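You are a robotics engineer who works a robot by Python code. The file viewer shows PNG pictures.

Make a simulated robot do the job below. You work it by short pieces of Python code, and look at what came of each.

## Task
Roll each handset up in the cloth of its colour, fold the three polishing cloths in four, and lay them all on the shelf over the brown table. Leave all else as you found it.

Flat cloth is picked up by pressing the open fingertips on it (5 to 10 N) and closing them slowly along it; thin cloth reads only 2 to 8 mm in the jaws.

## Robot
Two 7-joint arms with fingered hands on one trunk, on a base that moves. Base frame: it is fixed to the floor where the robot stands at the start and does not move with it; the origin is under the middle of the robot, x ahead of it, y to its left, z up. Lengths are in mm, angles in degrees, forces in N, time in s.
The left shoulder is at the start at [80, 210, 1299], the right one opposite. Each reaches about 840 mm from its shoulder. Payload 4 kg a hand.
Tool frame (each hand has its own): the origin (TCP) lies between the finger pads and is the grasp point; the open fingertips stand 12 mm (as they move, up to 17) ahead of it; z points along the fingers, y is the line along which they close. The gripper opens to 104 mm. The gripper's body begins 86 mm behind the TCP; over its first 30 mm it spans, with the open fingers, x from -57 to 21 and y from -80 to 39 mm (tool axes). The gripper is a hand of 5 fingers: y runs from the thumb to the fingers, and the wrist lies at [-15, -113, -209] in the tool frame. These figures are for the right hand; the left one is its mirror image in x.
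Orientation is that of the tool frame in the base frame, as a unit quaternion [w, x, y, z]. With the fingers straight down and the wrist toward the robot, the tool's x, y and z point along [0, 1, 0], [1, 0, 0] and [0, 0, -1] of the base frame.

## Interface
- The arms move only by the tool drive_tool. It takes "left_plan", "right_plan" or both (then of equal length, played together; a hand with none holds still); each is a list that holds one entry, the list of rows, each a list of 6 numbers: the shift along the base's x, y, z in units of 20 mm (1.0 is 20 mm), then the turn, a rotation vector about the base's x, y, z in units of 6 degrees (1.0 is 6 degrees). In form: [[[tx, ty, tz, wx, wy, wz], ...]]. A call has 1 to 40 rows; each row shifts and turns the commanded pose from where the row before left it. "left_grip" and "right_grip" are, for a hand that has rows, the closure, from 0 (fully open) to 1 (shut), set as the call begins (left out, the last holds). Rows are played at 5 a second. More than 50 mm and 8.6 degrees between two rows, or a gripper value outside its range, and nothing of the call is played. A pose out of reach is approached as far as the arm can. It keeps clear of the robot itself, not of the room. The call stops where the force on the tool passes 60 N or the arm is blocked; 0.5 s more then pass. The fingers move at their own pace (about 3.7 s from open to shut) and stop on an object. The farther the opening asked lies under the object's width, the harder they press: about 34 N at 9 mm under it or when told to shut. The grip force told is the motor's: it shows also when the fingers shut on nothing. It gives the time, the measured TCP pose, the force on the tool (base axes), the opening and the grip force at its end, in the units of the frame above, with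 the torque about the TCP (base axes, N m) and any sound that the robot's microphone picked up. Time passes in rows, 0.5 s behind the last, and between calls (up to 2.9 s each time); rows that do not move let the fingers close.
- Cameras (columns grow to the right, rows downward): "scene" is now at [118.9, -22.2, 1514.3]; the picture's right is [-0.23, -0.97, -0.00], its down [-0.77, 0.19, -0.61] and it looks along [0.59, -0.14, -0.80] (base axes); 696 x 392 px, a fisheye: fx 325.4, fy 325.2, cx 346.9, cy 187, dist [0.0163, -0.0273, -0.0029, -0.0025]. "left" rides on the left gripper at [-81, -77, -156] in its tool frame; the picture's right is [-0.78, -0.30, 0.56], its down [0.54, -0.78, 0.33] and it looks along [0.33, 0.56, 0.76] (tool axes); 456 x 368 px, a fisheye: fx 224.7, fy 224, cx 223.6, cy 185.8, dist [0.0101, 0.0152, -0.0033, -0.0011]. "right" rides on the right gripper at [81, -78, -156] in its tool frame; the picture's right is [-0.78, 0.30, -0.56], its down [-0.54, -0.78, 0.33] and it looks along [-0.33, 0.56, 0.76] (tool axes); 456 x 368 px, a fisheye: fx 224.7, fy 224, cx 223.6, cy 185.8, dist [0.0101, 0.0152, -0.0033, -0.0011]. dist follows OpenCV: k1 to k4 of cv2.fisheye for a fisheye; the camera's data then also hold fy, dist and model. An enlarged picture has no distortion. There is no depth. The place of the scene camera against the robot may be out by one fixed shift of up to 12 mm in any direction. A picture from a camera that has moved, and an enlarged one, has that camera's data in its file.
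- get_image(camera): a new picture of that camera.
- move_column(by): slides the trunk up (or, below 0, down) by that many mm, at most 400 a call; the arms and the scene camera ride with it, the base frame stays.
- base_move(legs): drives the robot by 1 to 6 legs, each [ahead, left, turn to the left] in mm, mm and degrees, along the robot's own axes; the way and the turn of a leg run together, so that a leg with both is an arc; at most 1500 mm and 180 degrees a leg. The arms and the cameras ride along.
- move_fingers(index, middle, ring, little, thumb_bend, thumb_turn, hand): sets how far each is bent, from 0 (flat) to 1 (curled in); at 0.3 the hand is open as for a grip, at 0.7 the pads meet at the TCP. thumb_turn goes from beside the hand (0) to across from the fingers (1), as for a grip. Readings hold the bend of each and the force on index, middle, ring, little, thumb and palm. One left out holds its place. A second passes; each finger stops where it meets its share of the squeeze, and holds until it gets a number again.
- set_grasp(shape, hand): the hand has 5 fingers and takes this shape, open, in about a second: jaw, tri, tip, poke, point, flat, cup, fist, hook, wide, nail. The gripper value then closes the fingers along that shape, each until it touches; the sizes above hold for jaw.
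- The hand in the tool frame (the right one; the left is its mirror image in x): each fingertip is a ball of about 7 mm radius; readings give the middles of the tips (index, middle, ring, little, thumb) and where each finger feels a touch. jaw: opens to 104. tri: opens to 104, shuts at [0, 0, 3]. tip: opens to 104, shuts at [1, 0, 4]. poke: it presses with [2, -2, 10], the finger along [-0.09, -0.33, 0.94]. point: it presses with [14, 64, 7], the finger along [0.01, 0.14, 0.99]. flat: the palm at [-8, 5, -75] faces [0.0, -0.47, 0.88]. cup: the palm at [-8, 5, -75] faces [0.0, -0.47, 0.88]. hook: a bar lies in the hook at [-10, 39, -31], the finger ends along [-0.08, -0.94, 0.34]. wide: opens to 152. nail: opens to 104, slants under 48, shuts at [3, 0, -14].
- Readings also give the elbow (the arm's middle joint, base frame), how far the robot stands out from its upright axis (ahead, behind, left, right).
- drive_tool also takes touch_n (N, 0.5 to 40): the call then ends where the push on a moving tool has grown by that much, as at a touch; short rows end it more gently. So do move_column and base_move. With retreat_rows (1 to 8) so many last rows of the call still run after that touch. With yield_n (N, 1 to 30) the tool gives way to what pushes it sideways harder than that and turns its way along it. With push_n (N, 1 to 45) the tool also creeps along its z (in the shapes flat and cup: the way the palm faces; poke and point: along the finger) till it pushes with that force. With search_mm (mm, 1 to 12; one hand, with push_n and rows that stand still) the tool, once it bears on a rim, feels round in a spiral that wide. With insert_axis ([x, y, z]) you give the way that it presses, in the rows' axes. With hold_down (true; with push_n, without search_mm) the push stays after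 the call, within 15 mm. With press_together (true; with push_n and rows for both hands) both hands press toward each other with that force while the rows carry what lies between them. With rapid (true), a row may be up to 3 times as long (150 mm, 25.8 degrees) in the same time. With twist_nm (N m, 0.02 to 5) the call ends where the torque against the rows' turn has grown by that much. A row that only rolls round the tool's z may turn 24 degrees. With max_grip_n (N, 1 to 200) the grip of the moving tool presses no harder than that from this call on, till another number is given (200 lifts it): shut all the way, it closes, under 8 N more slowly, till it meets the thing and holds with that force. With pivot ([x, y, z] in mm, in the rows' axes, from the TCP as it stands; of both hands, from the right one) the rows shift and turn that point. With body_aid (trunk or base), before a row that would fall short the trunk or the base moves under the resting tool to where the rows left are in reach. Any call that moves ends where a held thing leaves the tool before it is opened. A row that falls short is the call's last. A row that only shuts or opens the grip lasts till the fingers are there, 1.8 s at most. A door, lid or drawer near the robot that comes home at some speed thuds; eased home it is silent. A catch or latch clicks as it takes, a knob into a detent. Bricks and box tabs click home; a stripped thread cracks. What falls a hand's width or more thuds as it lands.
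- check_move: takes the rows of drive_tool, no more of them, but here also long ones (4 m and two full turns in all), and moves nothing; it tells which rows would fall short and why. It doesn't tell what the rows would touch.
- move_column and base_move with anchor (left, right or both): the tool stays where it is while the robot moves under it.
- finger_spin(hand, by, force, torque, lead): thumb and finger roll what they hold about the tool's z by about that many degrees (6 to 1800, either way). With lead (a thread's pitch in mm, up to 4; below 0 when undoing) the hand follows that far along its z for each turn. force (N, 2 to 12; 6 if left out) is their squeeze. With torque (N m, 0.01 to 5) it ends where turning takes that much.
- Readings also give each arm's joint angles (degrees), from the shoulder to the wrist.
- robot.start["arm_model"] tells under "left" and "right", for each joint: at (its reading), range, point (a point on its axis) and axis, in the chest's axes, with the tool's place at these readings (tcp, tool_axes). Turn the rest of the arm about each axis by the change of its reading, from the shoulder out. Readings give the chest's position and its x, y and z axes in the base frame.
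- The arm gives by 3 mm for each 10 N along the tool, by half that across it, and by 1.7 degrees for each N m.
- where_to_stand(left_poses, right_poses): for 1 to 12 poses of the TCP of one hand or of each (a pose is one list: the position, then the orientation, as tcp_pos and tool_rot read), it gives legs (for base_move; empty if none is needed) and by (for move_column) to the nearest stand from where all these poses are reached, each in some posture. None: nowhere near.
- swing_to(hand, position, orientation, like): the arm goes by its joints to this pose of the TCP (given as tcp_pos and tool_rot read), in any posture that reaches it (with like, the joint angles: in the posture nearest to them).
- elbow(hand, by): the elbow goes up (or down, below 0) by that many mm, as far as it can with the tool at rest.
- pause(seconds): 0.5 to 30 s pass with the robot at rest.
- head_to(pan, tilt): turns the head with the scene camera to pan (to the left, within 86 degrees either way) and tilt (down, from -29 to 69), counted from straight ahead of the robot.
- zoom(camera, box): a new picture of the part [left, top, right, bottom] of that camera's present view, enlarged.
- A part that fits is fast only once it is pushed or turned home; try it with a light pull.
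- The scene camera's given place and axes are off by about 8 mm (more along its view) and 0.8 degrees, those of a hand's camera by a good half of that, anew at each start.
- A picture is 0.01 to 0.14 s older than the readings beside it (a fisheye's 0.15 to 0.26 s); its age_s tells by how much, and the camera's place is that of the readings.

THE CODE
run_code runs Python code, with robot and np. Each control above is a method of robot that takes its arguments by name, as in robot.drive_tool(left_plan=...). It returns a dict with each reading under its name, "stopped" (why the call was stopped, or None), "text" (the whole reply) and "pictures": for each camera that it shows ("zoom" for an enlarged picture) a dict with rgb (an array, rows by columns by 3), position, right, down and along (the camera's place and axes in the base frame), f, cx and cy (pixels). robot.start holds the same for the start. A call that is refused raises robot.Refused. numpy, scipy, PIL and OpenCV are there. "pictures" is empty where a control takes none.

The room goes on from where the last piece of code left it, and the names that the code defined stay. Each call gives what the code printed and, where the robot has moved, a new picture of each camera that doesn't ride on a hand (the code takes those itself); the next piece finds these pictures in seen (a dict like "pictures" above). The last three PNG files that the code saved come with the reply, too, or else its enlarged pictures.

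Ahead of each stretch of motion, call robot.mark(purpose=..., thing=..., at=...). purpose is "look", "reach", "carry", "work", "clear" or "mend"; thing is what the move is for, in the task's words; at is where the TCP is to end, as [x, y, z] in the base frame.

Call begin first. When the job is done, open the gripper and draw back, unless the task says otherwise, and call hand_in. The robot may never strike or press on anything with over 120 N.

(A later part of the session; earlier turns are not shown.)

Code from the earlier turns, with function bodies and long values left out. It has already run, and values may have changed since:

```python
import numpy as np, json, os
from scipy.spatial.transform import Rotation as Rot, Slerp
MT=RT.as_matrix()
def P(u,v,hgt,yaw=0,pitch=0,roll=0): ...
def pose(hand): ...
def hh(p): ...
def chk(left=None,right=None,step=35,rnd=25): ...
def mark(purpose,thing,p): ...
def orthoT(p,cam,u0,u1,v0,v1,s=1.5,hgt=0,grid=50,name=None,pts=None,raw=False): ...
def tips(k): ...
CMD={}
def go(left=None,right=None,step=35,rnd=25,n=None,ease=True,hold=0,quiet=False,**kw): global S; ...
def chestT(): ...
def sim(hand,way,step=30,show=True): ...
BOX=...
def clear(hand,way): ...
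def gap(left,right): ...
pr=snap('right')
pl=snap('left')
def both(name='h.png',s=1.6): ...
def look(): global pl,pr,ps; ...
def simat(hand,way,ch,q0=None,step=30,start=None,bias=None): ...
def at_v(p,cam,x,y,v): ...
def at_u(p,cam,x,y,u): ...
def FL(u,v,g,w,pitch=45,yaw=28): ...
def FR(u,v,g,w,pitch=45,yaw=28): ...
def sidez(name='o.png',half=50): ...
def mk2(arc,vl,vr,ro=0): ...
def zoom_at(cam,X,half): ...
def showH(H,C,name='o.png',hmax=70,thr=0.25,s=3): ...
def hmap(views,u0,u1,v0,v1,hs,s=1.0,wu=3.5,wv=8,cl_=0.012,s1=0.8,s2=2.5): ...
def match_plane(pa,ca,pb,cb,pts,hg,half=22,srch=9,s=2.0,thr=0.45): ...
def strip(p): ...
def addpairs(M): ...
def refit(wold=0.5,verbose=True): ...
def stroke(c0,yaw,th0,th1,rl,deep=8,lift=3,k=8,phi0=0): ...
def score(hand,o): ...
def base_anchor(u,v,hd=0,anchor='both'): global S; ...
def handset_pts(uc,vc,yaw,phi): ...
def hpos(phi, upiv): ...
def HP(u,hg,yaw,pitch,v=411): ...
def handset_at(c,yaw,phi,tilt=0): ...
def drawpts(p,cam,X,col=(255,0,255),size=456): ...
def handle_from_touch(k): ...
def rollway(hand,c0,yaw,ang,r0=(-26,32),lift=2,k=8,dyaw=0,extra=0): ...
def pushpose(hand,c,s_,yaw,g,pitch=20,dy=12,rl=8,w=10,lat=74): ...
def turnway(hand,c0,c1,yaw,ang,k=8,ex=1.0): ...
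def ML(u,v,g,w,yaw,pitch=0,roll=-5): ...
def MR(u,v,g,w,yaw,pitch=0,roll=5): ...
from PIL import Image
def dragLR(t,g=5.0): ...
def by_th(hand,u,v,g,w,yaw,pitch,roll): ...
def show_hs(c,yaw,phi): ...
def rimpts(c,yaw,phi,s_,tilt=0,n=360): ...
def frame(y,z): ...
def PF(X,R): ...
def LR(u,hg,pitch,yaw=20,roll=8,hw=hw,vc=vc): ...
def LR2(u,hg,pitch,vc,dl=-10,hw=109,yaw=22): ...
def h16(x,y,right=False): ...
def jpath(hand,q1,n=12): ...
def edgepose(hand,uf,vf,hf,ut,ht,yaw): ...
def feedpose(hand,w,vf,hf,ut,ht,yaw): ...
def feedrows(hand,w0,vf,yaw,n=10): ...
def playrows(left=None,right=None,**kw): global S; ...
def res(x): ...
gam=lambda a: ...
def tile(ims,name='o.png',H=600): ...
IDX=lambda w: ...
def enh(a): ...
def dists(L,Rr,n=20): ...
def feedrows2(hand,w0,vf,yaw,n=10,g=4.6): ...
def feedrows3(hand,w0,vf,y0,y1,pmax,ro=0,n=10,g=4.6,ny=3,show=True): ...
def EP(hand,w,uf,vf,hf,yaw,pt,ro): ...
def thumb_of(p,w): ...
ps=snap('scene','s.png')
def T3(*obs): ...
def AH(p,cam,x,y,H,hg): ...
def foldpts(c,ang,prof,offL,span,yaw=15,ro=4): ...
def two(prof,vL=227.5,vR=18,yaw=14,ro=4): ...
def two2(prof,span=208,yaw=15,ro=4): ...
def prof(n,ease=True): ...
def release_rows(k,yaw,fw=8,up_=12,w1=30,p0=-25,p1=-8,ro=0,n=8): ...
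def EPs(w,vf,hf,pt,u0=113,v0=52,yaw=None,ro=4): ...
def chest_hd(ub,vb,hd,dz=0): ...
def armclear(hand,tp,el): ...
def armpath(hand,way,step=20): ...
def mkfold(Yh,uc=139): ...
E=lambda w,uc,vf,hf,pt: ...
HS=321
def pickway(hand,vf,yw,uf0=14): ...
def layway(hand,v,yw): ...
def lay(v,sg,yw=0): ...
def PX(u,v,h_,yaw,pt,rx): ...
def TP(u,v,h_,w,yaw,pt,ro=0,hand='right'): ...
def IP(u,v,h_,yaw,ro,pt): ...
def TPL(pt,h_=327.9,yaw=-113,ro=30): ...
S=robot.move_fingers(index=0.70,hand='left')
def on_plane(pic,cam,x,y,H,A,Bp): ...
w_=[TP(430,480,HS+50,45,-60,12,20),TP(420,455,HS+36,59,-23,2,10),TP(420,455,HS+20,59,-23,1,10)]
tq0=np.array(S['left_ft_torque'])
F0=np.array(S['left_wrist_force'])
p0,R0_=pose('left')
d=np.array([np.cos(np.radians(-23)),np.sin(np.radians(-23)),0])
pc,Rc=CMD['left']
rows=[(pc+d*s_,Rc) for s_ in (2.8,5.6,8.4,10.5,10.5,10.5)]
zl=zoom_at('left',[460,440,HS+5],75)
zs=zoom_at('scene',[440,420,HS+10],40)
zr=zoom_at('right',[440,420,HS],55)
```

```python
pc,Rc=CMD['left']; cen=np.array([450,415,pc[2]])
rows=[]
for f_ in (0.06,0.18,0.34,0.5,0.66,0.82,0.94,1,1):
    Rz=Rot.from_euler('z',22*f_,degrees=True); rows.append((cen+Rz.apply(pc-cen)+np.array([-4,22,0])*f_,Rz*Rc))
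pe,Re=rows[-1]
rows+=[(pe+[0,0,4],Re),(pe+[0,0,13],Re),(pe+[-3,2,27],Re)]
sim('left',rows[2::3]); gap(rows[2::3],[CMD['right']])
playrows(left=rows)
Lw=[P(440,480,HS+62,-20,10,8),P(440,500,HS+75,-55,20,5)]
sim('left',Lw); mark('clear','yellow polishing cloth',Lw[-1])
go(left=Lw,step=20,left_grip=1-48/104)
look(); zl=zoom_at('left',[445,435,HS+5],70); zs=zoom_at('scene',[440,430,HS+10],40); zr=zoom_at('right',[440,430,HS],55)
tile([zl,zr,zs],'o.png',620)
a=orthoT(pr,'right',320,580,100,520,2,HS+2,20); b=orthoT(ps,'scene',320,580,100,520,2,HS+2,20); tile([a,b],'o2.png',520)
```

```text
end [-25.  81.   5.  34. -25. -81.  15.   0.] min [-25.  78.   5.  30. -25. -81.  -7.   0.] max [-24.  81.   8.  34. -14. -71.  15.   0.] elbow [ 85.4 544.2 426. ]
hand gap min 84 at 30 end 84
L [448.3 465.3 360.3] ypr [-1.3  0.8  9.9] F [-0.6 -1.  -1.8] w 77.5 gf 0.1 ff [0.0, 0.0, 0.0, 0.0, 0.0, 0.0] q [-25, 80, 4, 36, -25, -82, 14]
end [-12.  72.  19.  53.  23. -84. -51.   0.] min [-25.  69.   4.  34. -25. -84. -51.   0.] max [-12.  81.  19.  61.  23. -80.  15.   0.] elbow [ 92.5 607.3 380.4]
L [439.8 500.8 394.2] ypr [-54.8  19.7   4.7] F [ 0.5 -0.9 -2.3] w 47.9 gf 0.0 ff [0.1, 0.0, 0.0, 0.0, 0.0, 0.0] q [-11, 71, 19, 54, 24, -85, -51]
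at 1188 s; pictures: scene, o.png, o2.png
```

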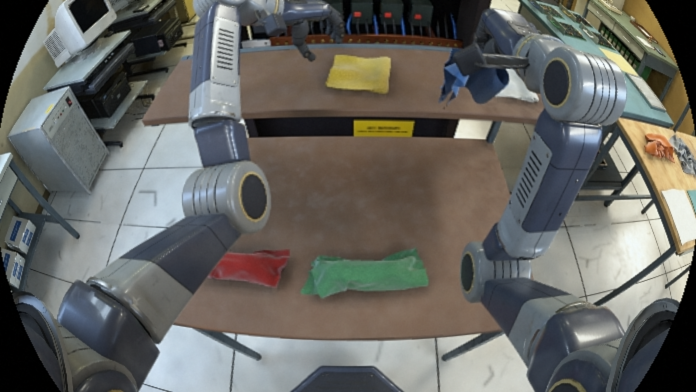

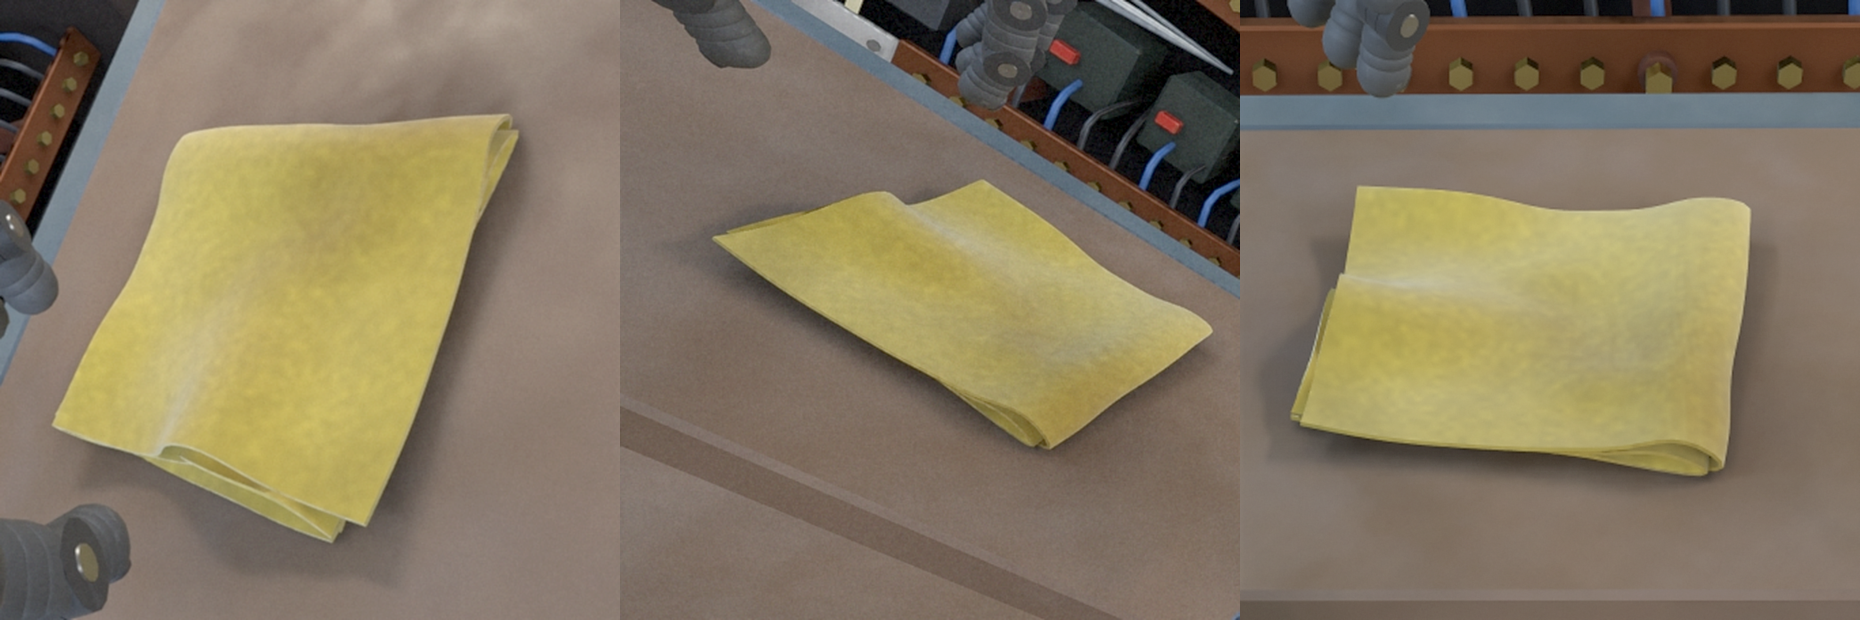

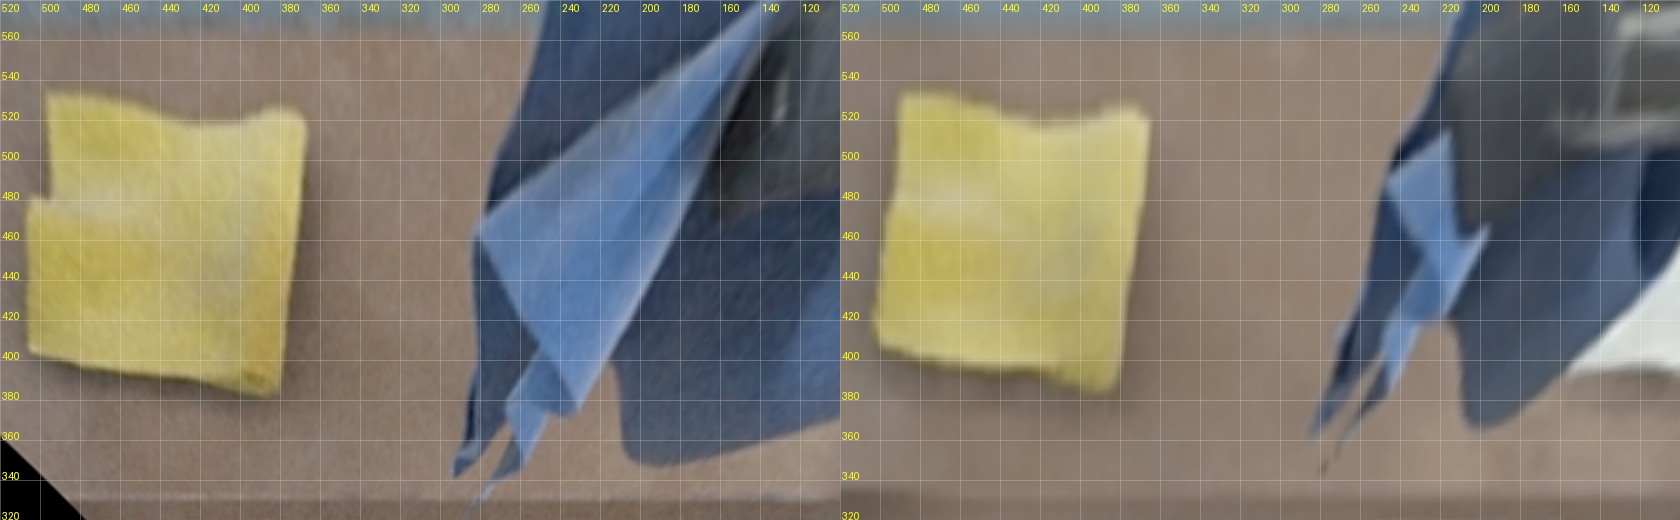

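```python
zl=zoom_at('left',[300,257,415],55); zr=zoom_at('right',[300,257,415],95); zs=zoom_at('scene',[300,257,425],52)
tile([zl,zr,zs],'o.png',620); both(); print(tips('right'))
```

```text
[[298.  262.6 466.4]
 [300.8 245.6 465.5]
 [293.5 228.8 466.5]
 [288.  213.1 477.9]
 [287.6 256.6 457.9]]
at 1188 s; pictures: o.png, h.png
```

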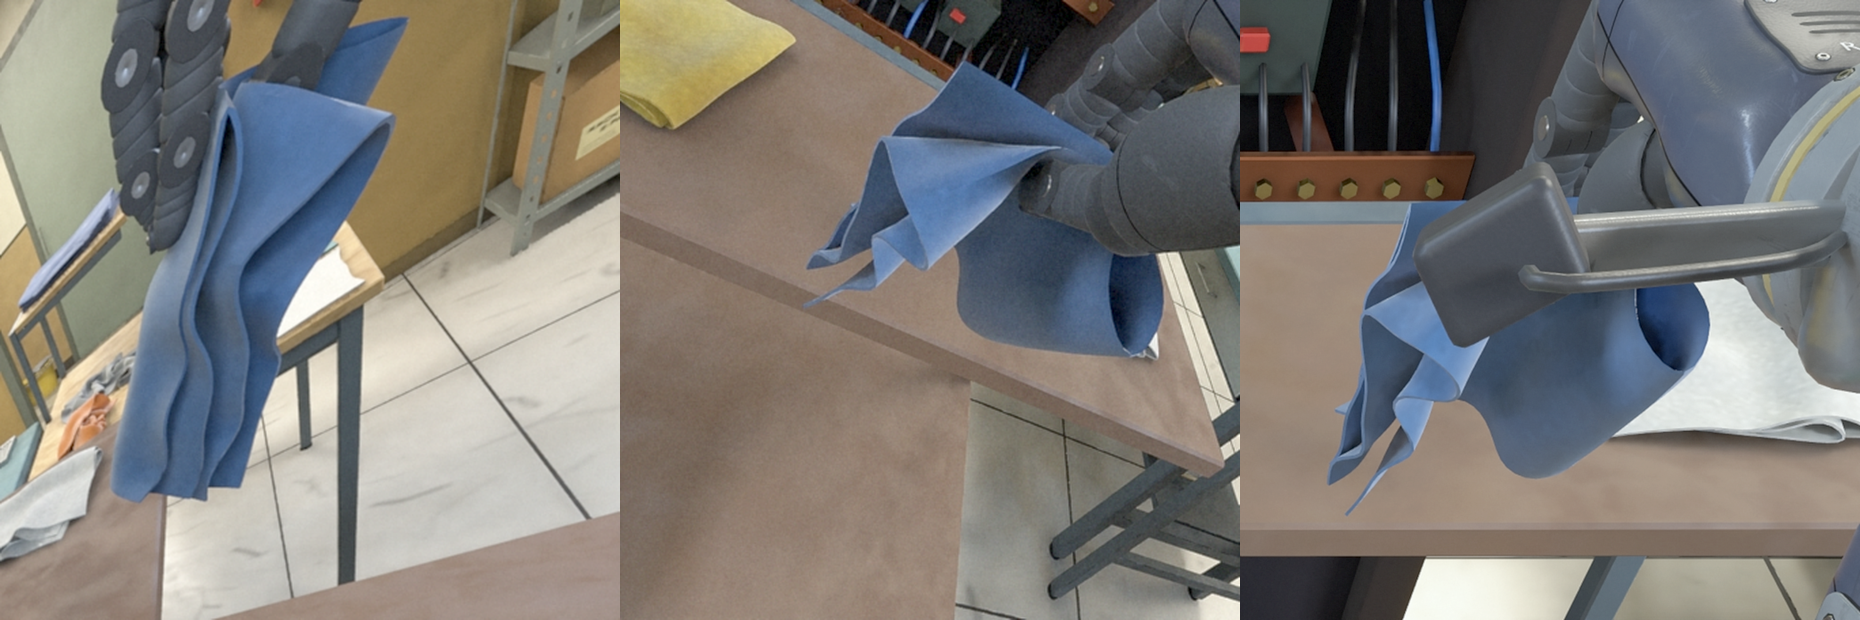

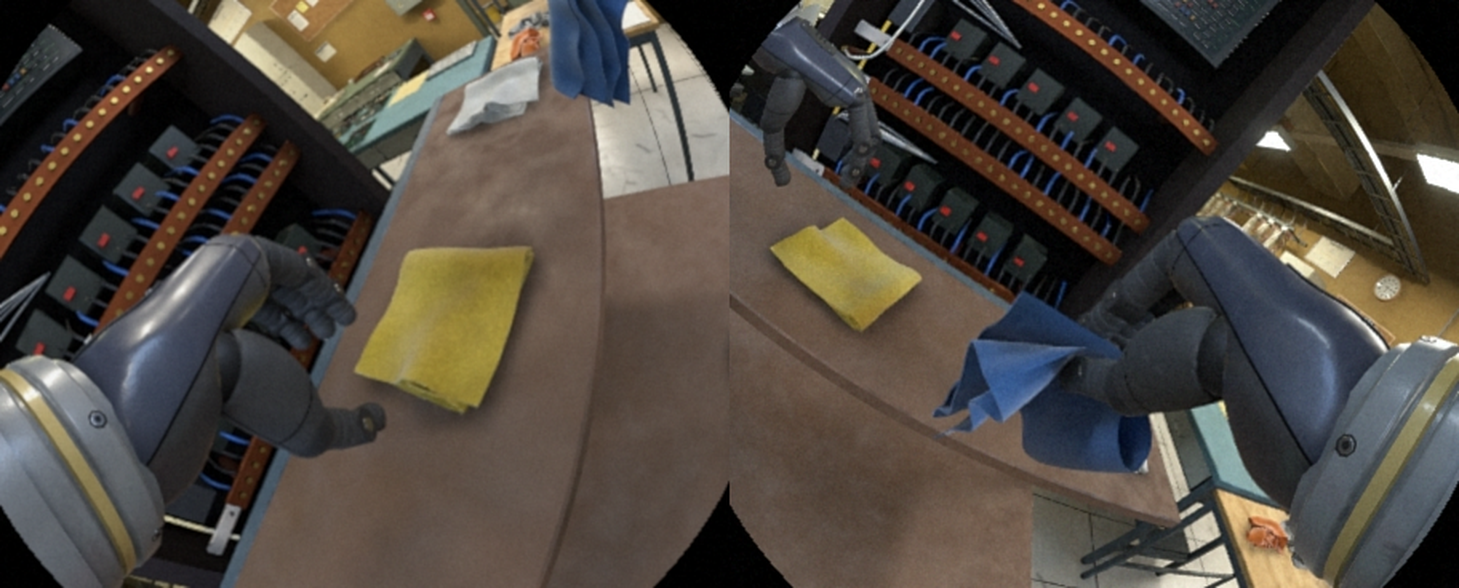

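```python
tc=hh(pose('right')[0])
def show(n,*o):
    p,e=T3(*o); print(n,(p-tc).round(),e)
show('c1',(zl,'left',240,488,620),(zr,'right',806-620,306,620),(zs,'scene',1347-1240,515,620))
show('c2',(zl,'left',206,500,620),(zr,'right',807-620,268,620),(zs,'scene',1328-1240,484,620))
show('low spine L',(zl,'left',393,113,620),(zr,'right',921-620,268,620),(zs,'scene',1459-1240,399,620))
show('top spine L',(zl,'left',230,84,620),(zr,'right',963-620,62,620),(zs,'scene',1408-1240,203,620))
show('spine R',(zl,'left',407,18,620),(zr,'right',1128-620,354,620),(zs,'scene',1683-1240,371,620))
show('crease bottom',(zr,'right',985-620,335,620),(zs,'scene',1535-1240,477,620))
show('hem mid',(zr,'right',953-620,243,620),(zs,'scene',1462-1240,401,620))
```

```text
c1 [  -1.   39. -107.] [0.3 1.6 1.6]
c2 [  11.   45. -102.] [0.2 1.6 1.6]
low spine L [-45.  32. -22.] [5.  2.1 3.1]
top spine L [-13.  52.  19.] [2.4 2.7 2.1]
spine R [-54. -27. -11.] [0.9 1.9 1.4]
crease bottom [ -1. -26. -87.] [3.8 3.8]
hem mid [ 45.  -9. -90.] [2.3 2.3]
at 1188 s; pictures: none, as the robot has not moved
```

```python
VB=277
wA=[P(400,272,HS+140,0,44,0),P(482,VB,HS+128,0,50,0)]
wB=[P(474,VB,HS+100,0,52,0),P(442,VB,HS+72,0,50,0)]
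wC=[P(419,VB,HS+43,0,42,0),P(406,VB,HS+19,0,33,0)]
sim('right',wA+wB+wC); gap([CMD['left']],wA+wB+wC); clear('right',wA+wB+wC)
mark('carry','blue polishing cloth',wC[-1])
go(right=wA,step=24,rnd=20)
look(); z0=zoom_at('left',[500,VB,HS+70],55)
go(right=wB,step=9,rnd=12)
look(); zl=zoom_at('left',[470,VB,HS+40],55); zr=zoom_at('right',[480,VB,HS+20],95)
tile([z0,zl,zr],'o.png',620)
```

```text
end [  1.  37.  -3.  95.  -1. -62.   3.   0.] min [  1.  35.  -3.  84.  -3. -95.   1.   0.] max [  4.  49.  -1. 119.   3. -40.   4.   0.] elbow [-14.3 246.9 240.2]
hand gap min 143 at 15 end 161
right clear (shelf, table): {'wrist': (115, 387), 'cam': (106, 404), 'neck': (90, 391), 'back': (57, 378), 'fing': (45, 366)}
R [481.6 277.2 448.9] ypr [ 0.4 50.2 -0.3] F [-1.5  0.2  1.3] w 0.0 gf 8.9 ff [0.0, 0.1, 0.0, 0.1, 0.1, 0.0] q [0, 49, -3, 83, -2, -45, 4]
R [441.  276.9 393.9] ypr [ 0.3 50.4 -0.2] F [-0.4 -1.6  1.8] w 0.0 gf 8.6 ff [0.0, 0.1, 0.1, 0.0, 0.0, 0.0] q [0, 36, -3, 93, -3, -41, 4]
at 1193 s; pictures: scene, o.png
```

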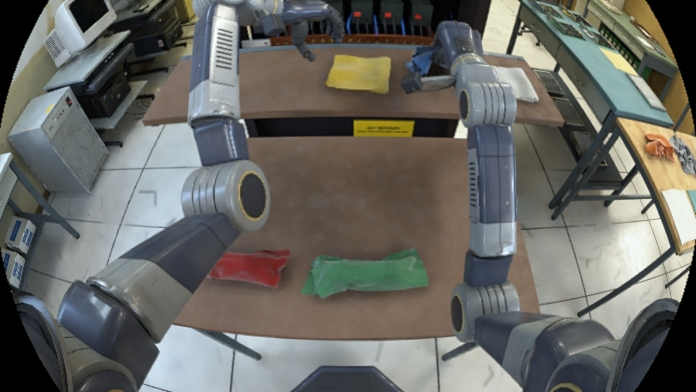

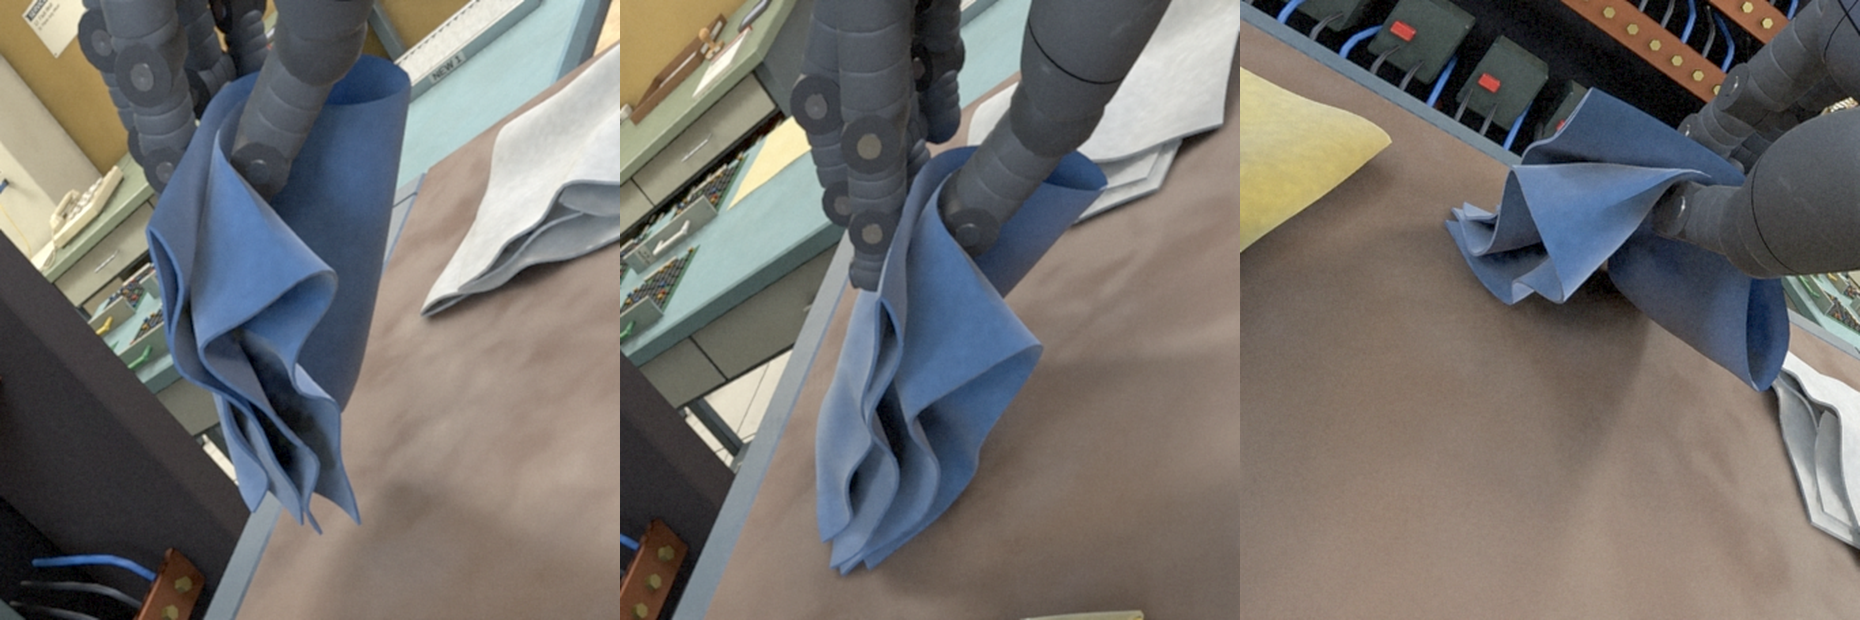

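```python
go(right=wC,step=9,rnd=12)
print(tips('right')-[0,0,HS])
look(); zl=zoom_at('left',[455,VB+10,HS+10],52); zr=zoom_at('right',[440,VB+15,HS+10],90); zs=zoom_at('scene',[450,VB,HS+10],40)
tile([zl,zr,zs],'o.png',620)
```

```text
R [404.6 276.7 340.7] ypr [ 0.1 33.2  0.1] F [ 0.4 -0.3  2. ] w 0.0 gf 9.3 ff [0.0, 0.1, 0.1, 0.0, 0.0, 0.0] q [0, 36, -3, 96, -2, -62, 3]
[[409.6 282.6  18.2]
 [412.2 265.6  17.2]
 [404.7 248.6  18. ]
 [399.7 233.3  30.2]
 [397.8 276.4   9.9]]
at 1196 s; pictures: scene, o.png
```

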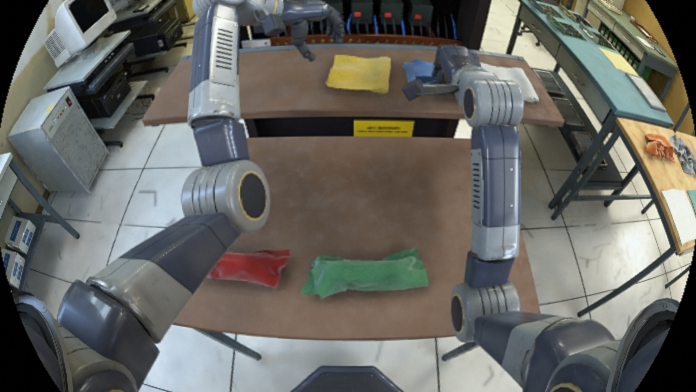

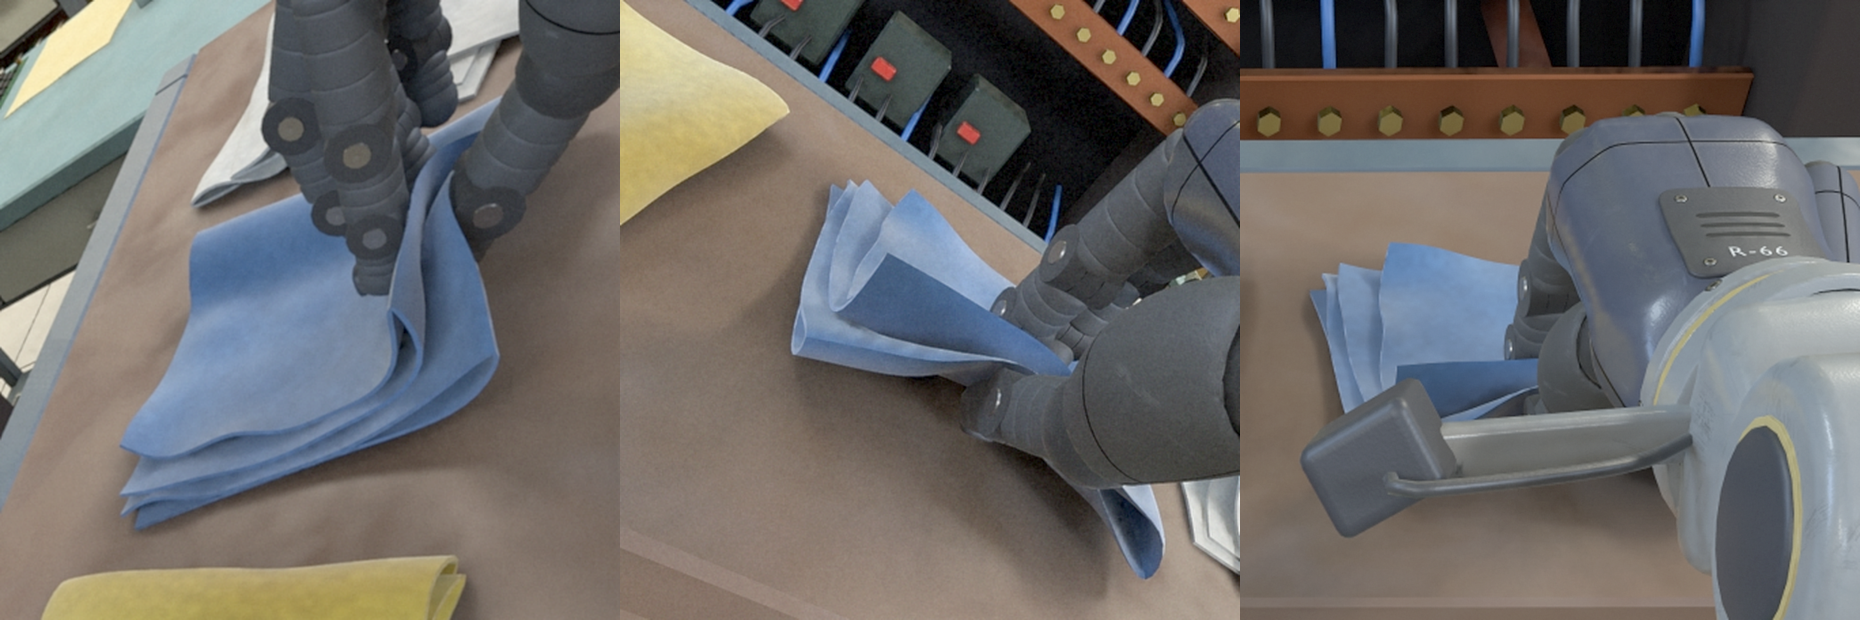

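```python
rows=[]
for w_,hf in ((1,17.5),(4,18),(9,19),(14.6,20),(20,21.5),(26,23),(31.6,25),(37,27),(40,30)):
    pt_=np.degrees(np.arcsin((hf-(10.5 if w_<30 else 12))/(w_+15.1)))+2
    rows.append(EP('right',w_,413,266,HS+hf,0,pt_,0)); print(round(pt_),end=' ')
pe,Re=rows[-1]
rows+=[(pe+[-3,0,7],Re),(pe+[-7,0,20],Re),(pe+[-12,0,36],Re),(pe+[-15,0,46],Re)]
mark('clear','blue polishing cloth',rows[-1])
playrows(right=rows,right_grip=1-40/104)
look(); zl=zoom_at('left',[455,VB+10,HS+10],52); zr=zoom_at('right',[440,VB+15,HS+10],90); zs=zoom_at('scene',[450,VB,HS+10],40)
tile([zl,zr,zs],'o.png',620)
```

```text
28 25 23 21 20 20 18 19 21 R [369.7 277.2 391.6] ypr [ 0.1 21.2 -0. ] F [-0.1 -1.  -0.8] w 40.3 gf 0.1 ff [0.0, 0.0, 0.1, 0.1, 0.0, 0.1] q [0, 50, -3, 97, 0, -89, 3]
at 1199 s; pictures: scene, o.png
```

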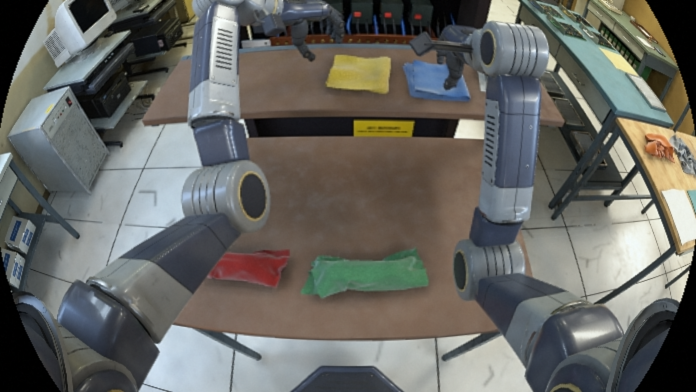

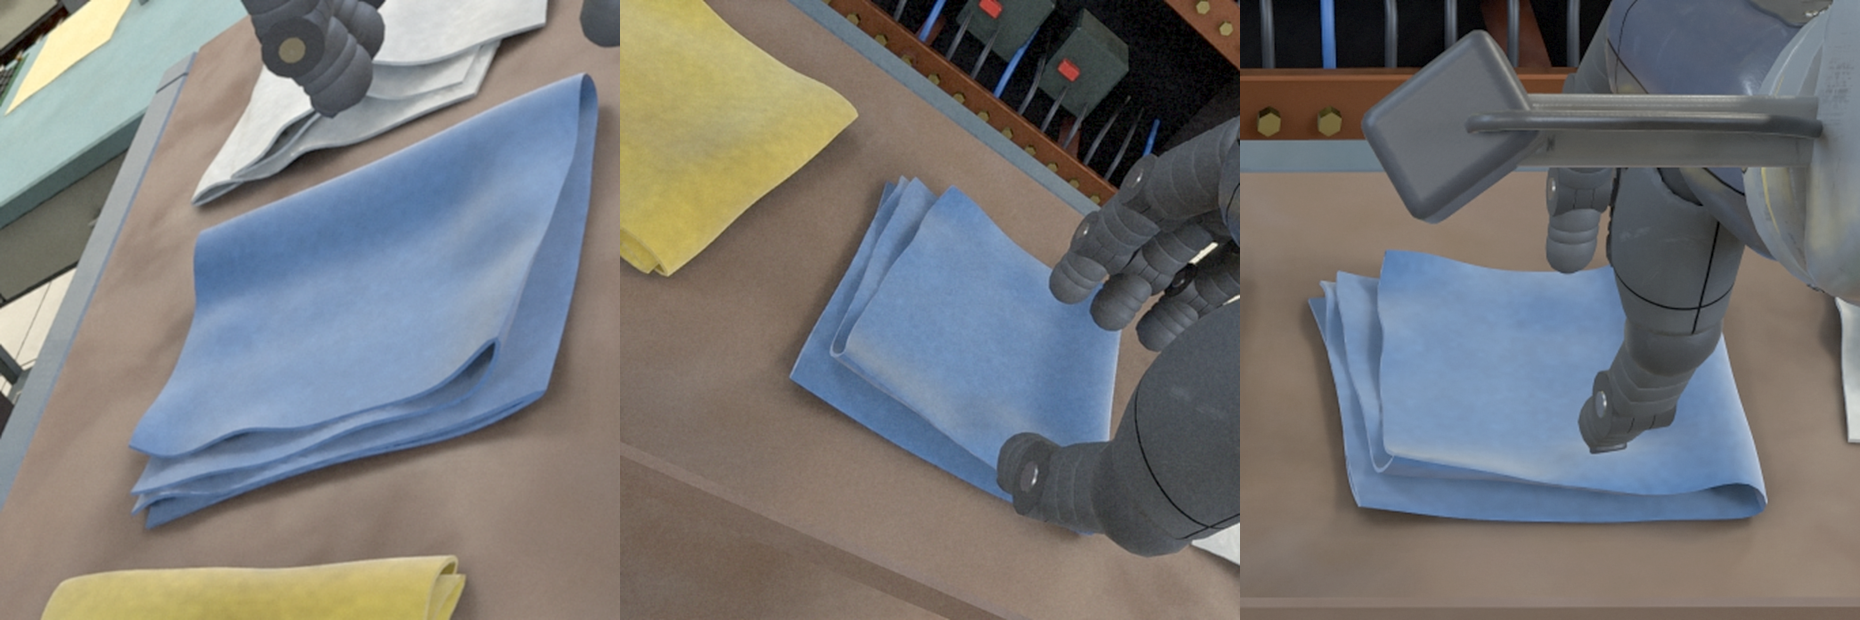

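```python
zg=zoom_at('scene',[140,425,20],75); zr_=zoom_at('scene',[150,680,20],60)
tile([zr_,zg],'o.png',800)
a=orthoT(zg,'scene',50,260,250,610,3,25,20,name='o2.png')
```

```text
at 1199 s; pictures: o.png, o2.png
```

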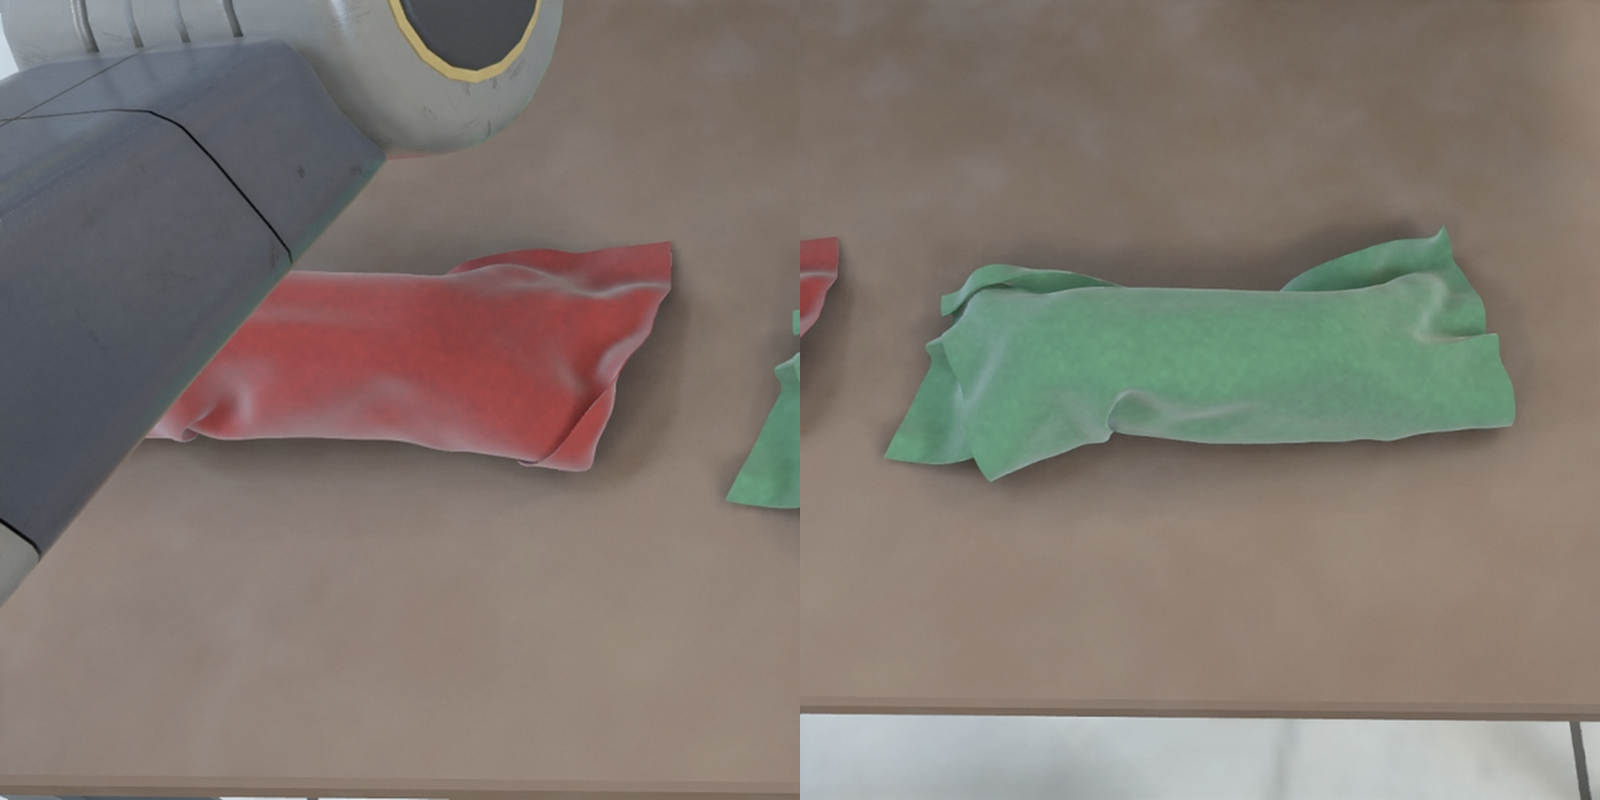

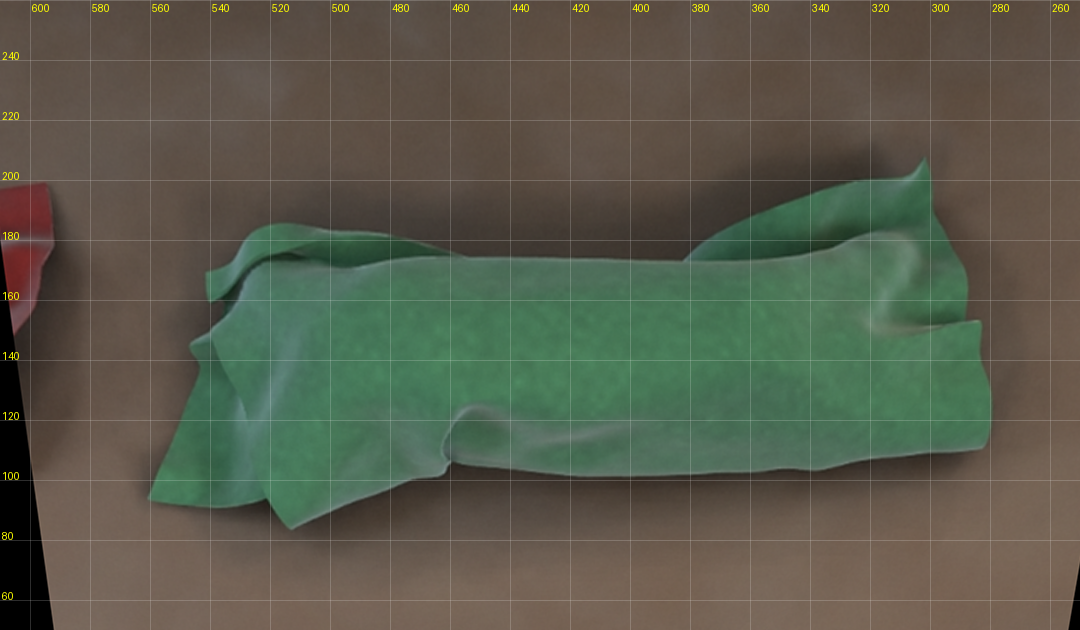

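```python
both(); Image.fromarray(ps['rgb']).resize((1392,784),Image.LANCZOS).save('s.png'); print(BOX)
```

```text
[((336, 0, 299), (585, 903, 321)), ((352, 0, 268), (585, 32, 299)), ((352, 872, 268), (585, 903, 299)), ((555, 0, 0), (590, 32, 321)), ((555, 872, 0), (590, 903, 321))]
at 1199 s; pictures: h.png, s.png
```

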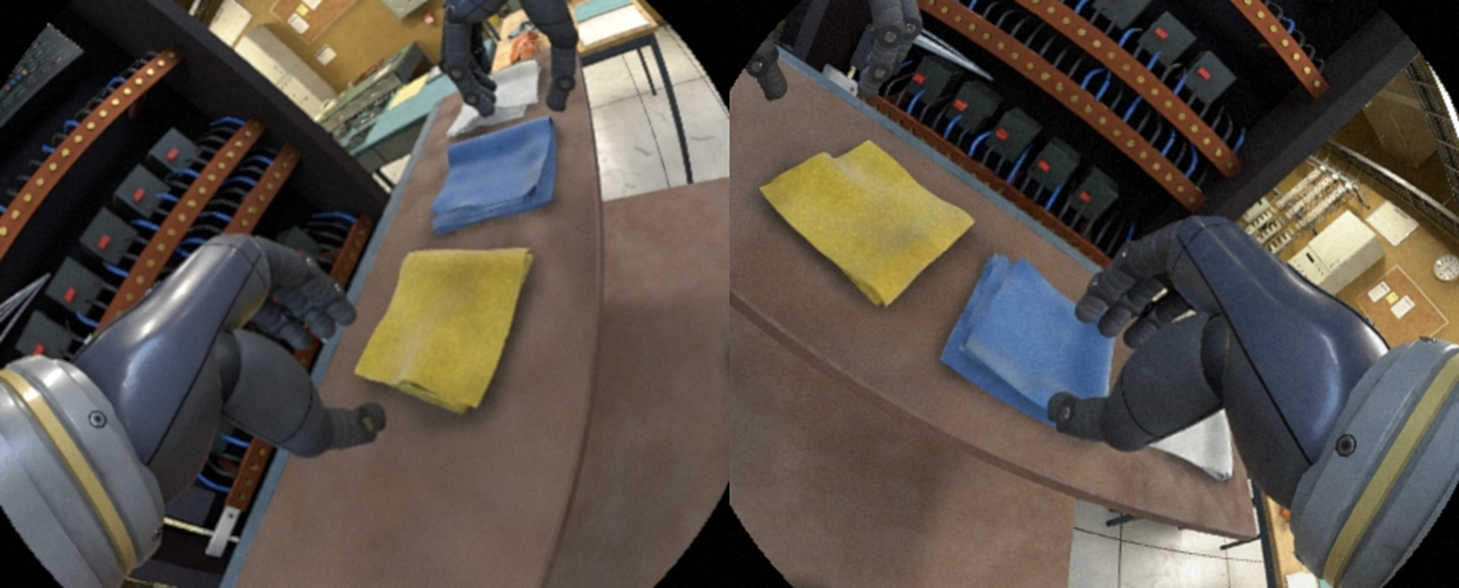

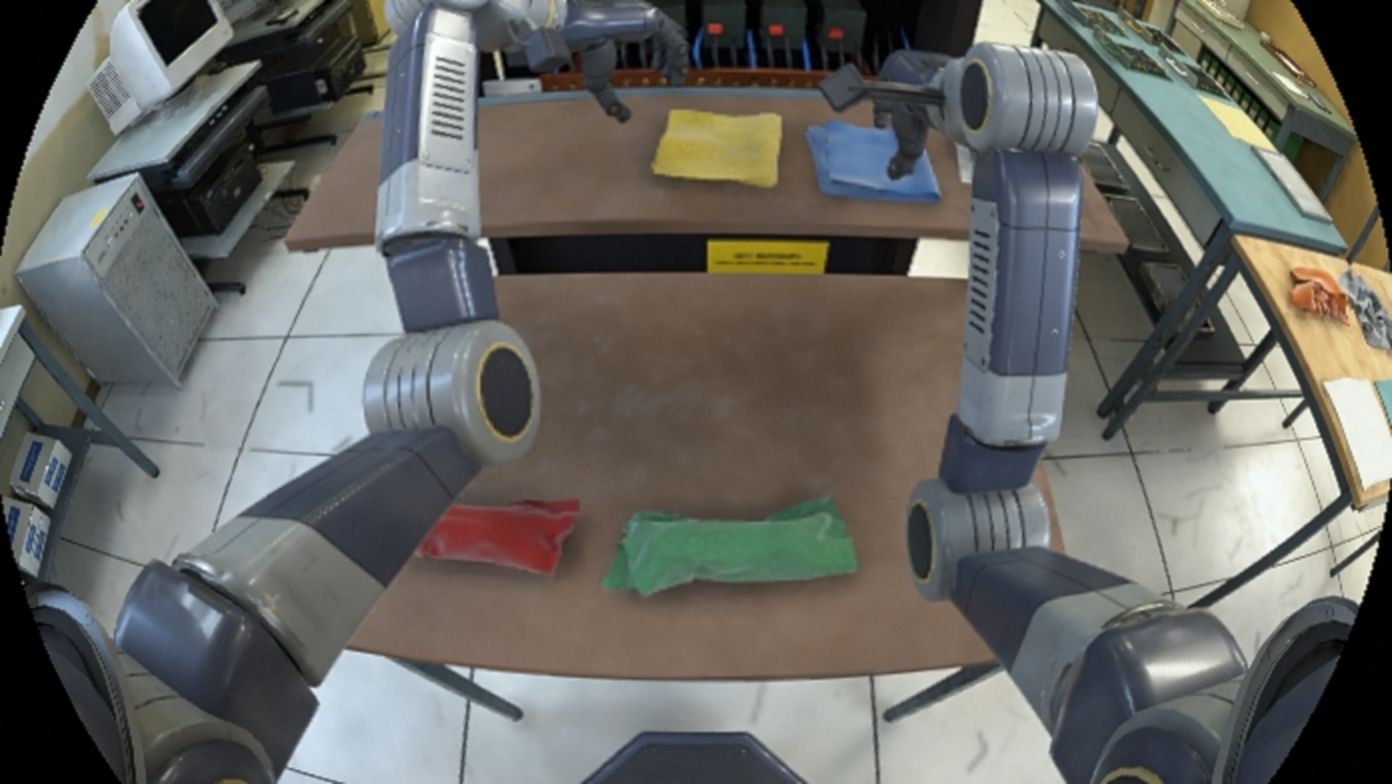

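```python
print('bar end',T3((pl,'left',178,58,589),(pr,'right',1322-730,90,589)))
print('bar2 end',T3((pl,'left',258,124,589),(pr,'right',1236-730,168,589)))
print('tag',T3((pl,'left',215,552,589),(ps,'scene',487,88,784)))
# left hand: to the red roll, up, onto the shelf
ch=chestT()
down=[P(300,640,400,-25,22,0),P(190,725,300,0,18,0),P(160,733,130,0,10,0),P(152,733,35,0,8,0)]
up=[P(156,733,130,0,12,0),P(205,730,300,0,24,0),P(260,725,450,0,32,0),P(420,720,460,0,28,0),P(555,715,HS+115,0,22,0),P(495,715,HS+39,0,8,0)]
o=simat('left',down,ch); print(o[::3].round())
o2=simat('left',up,ch,q0=o[-1,:7],start=down[-1]); print(o2[::3].round())
clear('left',down); 
r=chk(left=down+up,step=45)
```

```text
bar end (array([871.5,  71.7, 730.8]), array([8., 8.]))
bar2 end (array([870.9,  74.1, 510.4]), array([3.8, 3.8]))
tag (array([948.9, 855. , 146.8]), array([1.4, 1.4]))
[[ -11.   72.   19.   53.   24.  -84.  -51.    0.   93.  610.  379.]
 [ -12.   61.   20.   78.   21.  -92.  -41.    0.   68.  613.  331.]
 [ -10.   53.   24.   99.   17. -101.  -33.    0.   44.  621.  297.]
 [ -10.   42.   27.  115.   13. -104.  -27.    0.    5.  629.  259.]
 [ -11.   26.   32.  128.   11. -100.  -23.    0.  -67.  637.  216.]
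 [ -15.    6.   36.  129.   15.  -84.  -18.    0. -169.  654.  193.]
 [ -17.   -9.   35.  121.   18.  -67.  -16.    0. -246.  677.  200.]
 [ -18.  -17.   31.  109.   19.  -50.  -15.    0. -281.  690.  211.]]
[[ -18.  -18.   30.  104.   20.  -45.  -16.    0. -285.  692.  212.]
 [ -17.  -17.   32.  116.   20.  -55.  -15.    0. -280.  689.  210.]
 [ -17.   -8.   36.  125.   20.  -68.  -16.    0. -236.  674.  198.]
 [ -15.    9.   39.  130.   17.  -82.  -20.    0. -152.  649.  194.]
 [ -12.   30.   35.  129.    9.  -95.  -23.    0.  -49.  631.  224.]
 [  -9.   48.   28.  124.    2. -102.  -23.    0.   29.  628.  280.]
 [  -8.   56.   25.  106.   -2.  -93.  -21.    0.   56.  628.  309.]
 [  -7.   64.   23.   84.   -5.  -81.  -20.    0.   81.  633.  346.]
 [  -3.   75.   22.   57.   -8.  -68.  -17.    0.  104.  647.  395.]
 [  -1.   80.   21.   39.  -11.  -65.  -14.    0.  113.  660.  423.]
 [  -2.   75.   21.   45.  -12.  -73.  -14.    0.  106.  656.  398.]]
left clear (shelf, table): {'wrist': (178, 171), 'cam': (169, 155), 'neck': (155, 136), 'back': (121, 84), 'fing': (78, 53)}
every row is in reach
left fingertips at the last pose, as now bent (base frame): [[1185.0, -456.0, 1180.0], [1202.0, -456.0, 1180.0], [1218.0, -458.0, 1183.0], [1234.0, -459.0, 1196.0], [1194.0, -393.0, 1172.0]]
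at 1199 s; pictures: scene
```

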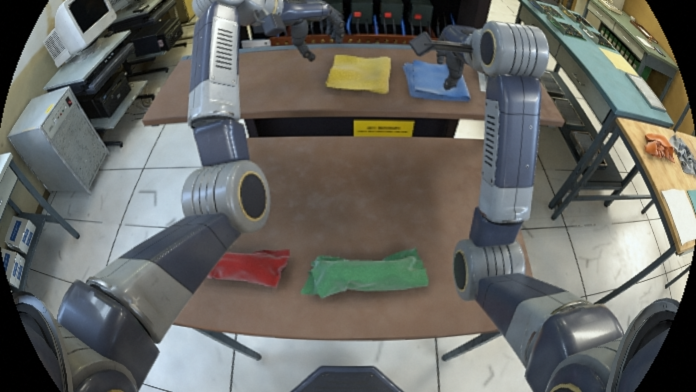

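```python
Rw=[P(300,230,400,15,24,0),P(215,140,385,50,28,0)]
Lw=[P(300,640,405,-25,22,0),P(190,725,300,0,18,0),P(158,733,125,0,10,0)]
sim('right',Rw); clear('right',Rw); gap(Lw,Rw); r=chk(left=Lw,right=Rw)
mark('reach','red handset rolled in its cloth',P(152,733,35))
S=robot.set_grasp(shape='tri',hand='left')
go(left=Lw,right=Rw,step=32,rnd=40,left_grip=1-84/104)
look(); both(); zs=zoom_at('scene',[150,735,20],75); zl=zoom_at('left',[150,735,25],110); tile([zl,zs],'o.png',750)
```

```text
end [  40.   48.    7.   92.   72. -115.  -45.    0.] min [   0.   45.   -2.   92.   -0. -115.  -45.    0.] max [ 40.  50.  17. 109.  72. -88.   3.   1.] elbow [-15.  118.6 276.2]
right clear (shelf, table): {'wrist': (212, 462), 'cam': (186, 462), 'neck': (165, 448), 'back': (115, 426), 'fing': (93, 410)}
hand gap min 148 at 0 end 516
every row is in reach
left fingertips at the last pose, as now bent (base frame): [[1221.0, -120.0, 946.0], [1238.0, -121.0, 946.0], [1254.0, -122.0, 949.0], [1270.0, -122.0, 962.0], [1230.0, -58.0, 936.0]]
right fingertips at the last pose, as now bent (base frame): [[655.0, -126.0, 1216.0], [644.0, -138.0, 1216.0], [632.0, -149.0, 1220.0], [618.0, -158.0, 1232.0], [615.0, -96.0, 1190.0]]
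L [158.2 733.2 123.7] ypr [ 0.1  9.8 -0.1] F [-0.6 -0.2 -0.5] w 84.7 gf 0.1 ff [0.0, 0.0, 0.0, 0.0, 0.0, 0.1] q [-18, -13, 34, 118, 19, -62, -15]
R [213.6 140.1 385.2] ypr [49.9 28.2  0.1] F [1.7 1.8 1.1] w 40.3 gf 0.0 ff [0.0, 0.1, 0.0, 0.1, 0.0, 0.1] q [42, 47, 4, 93, 74, -114, -44]
at 1204 s; pictures: scene, h.png, o.png
```

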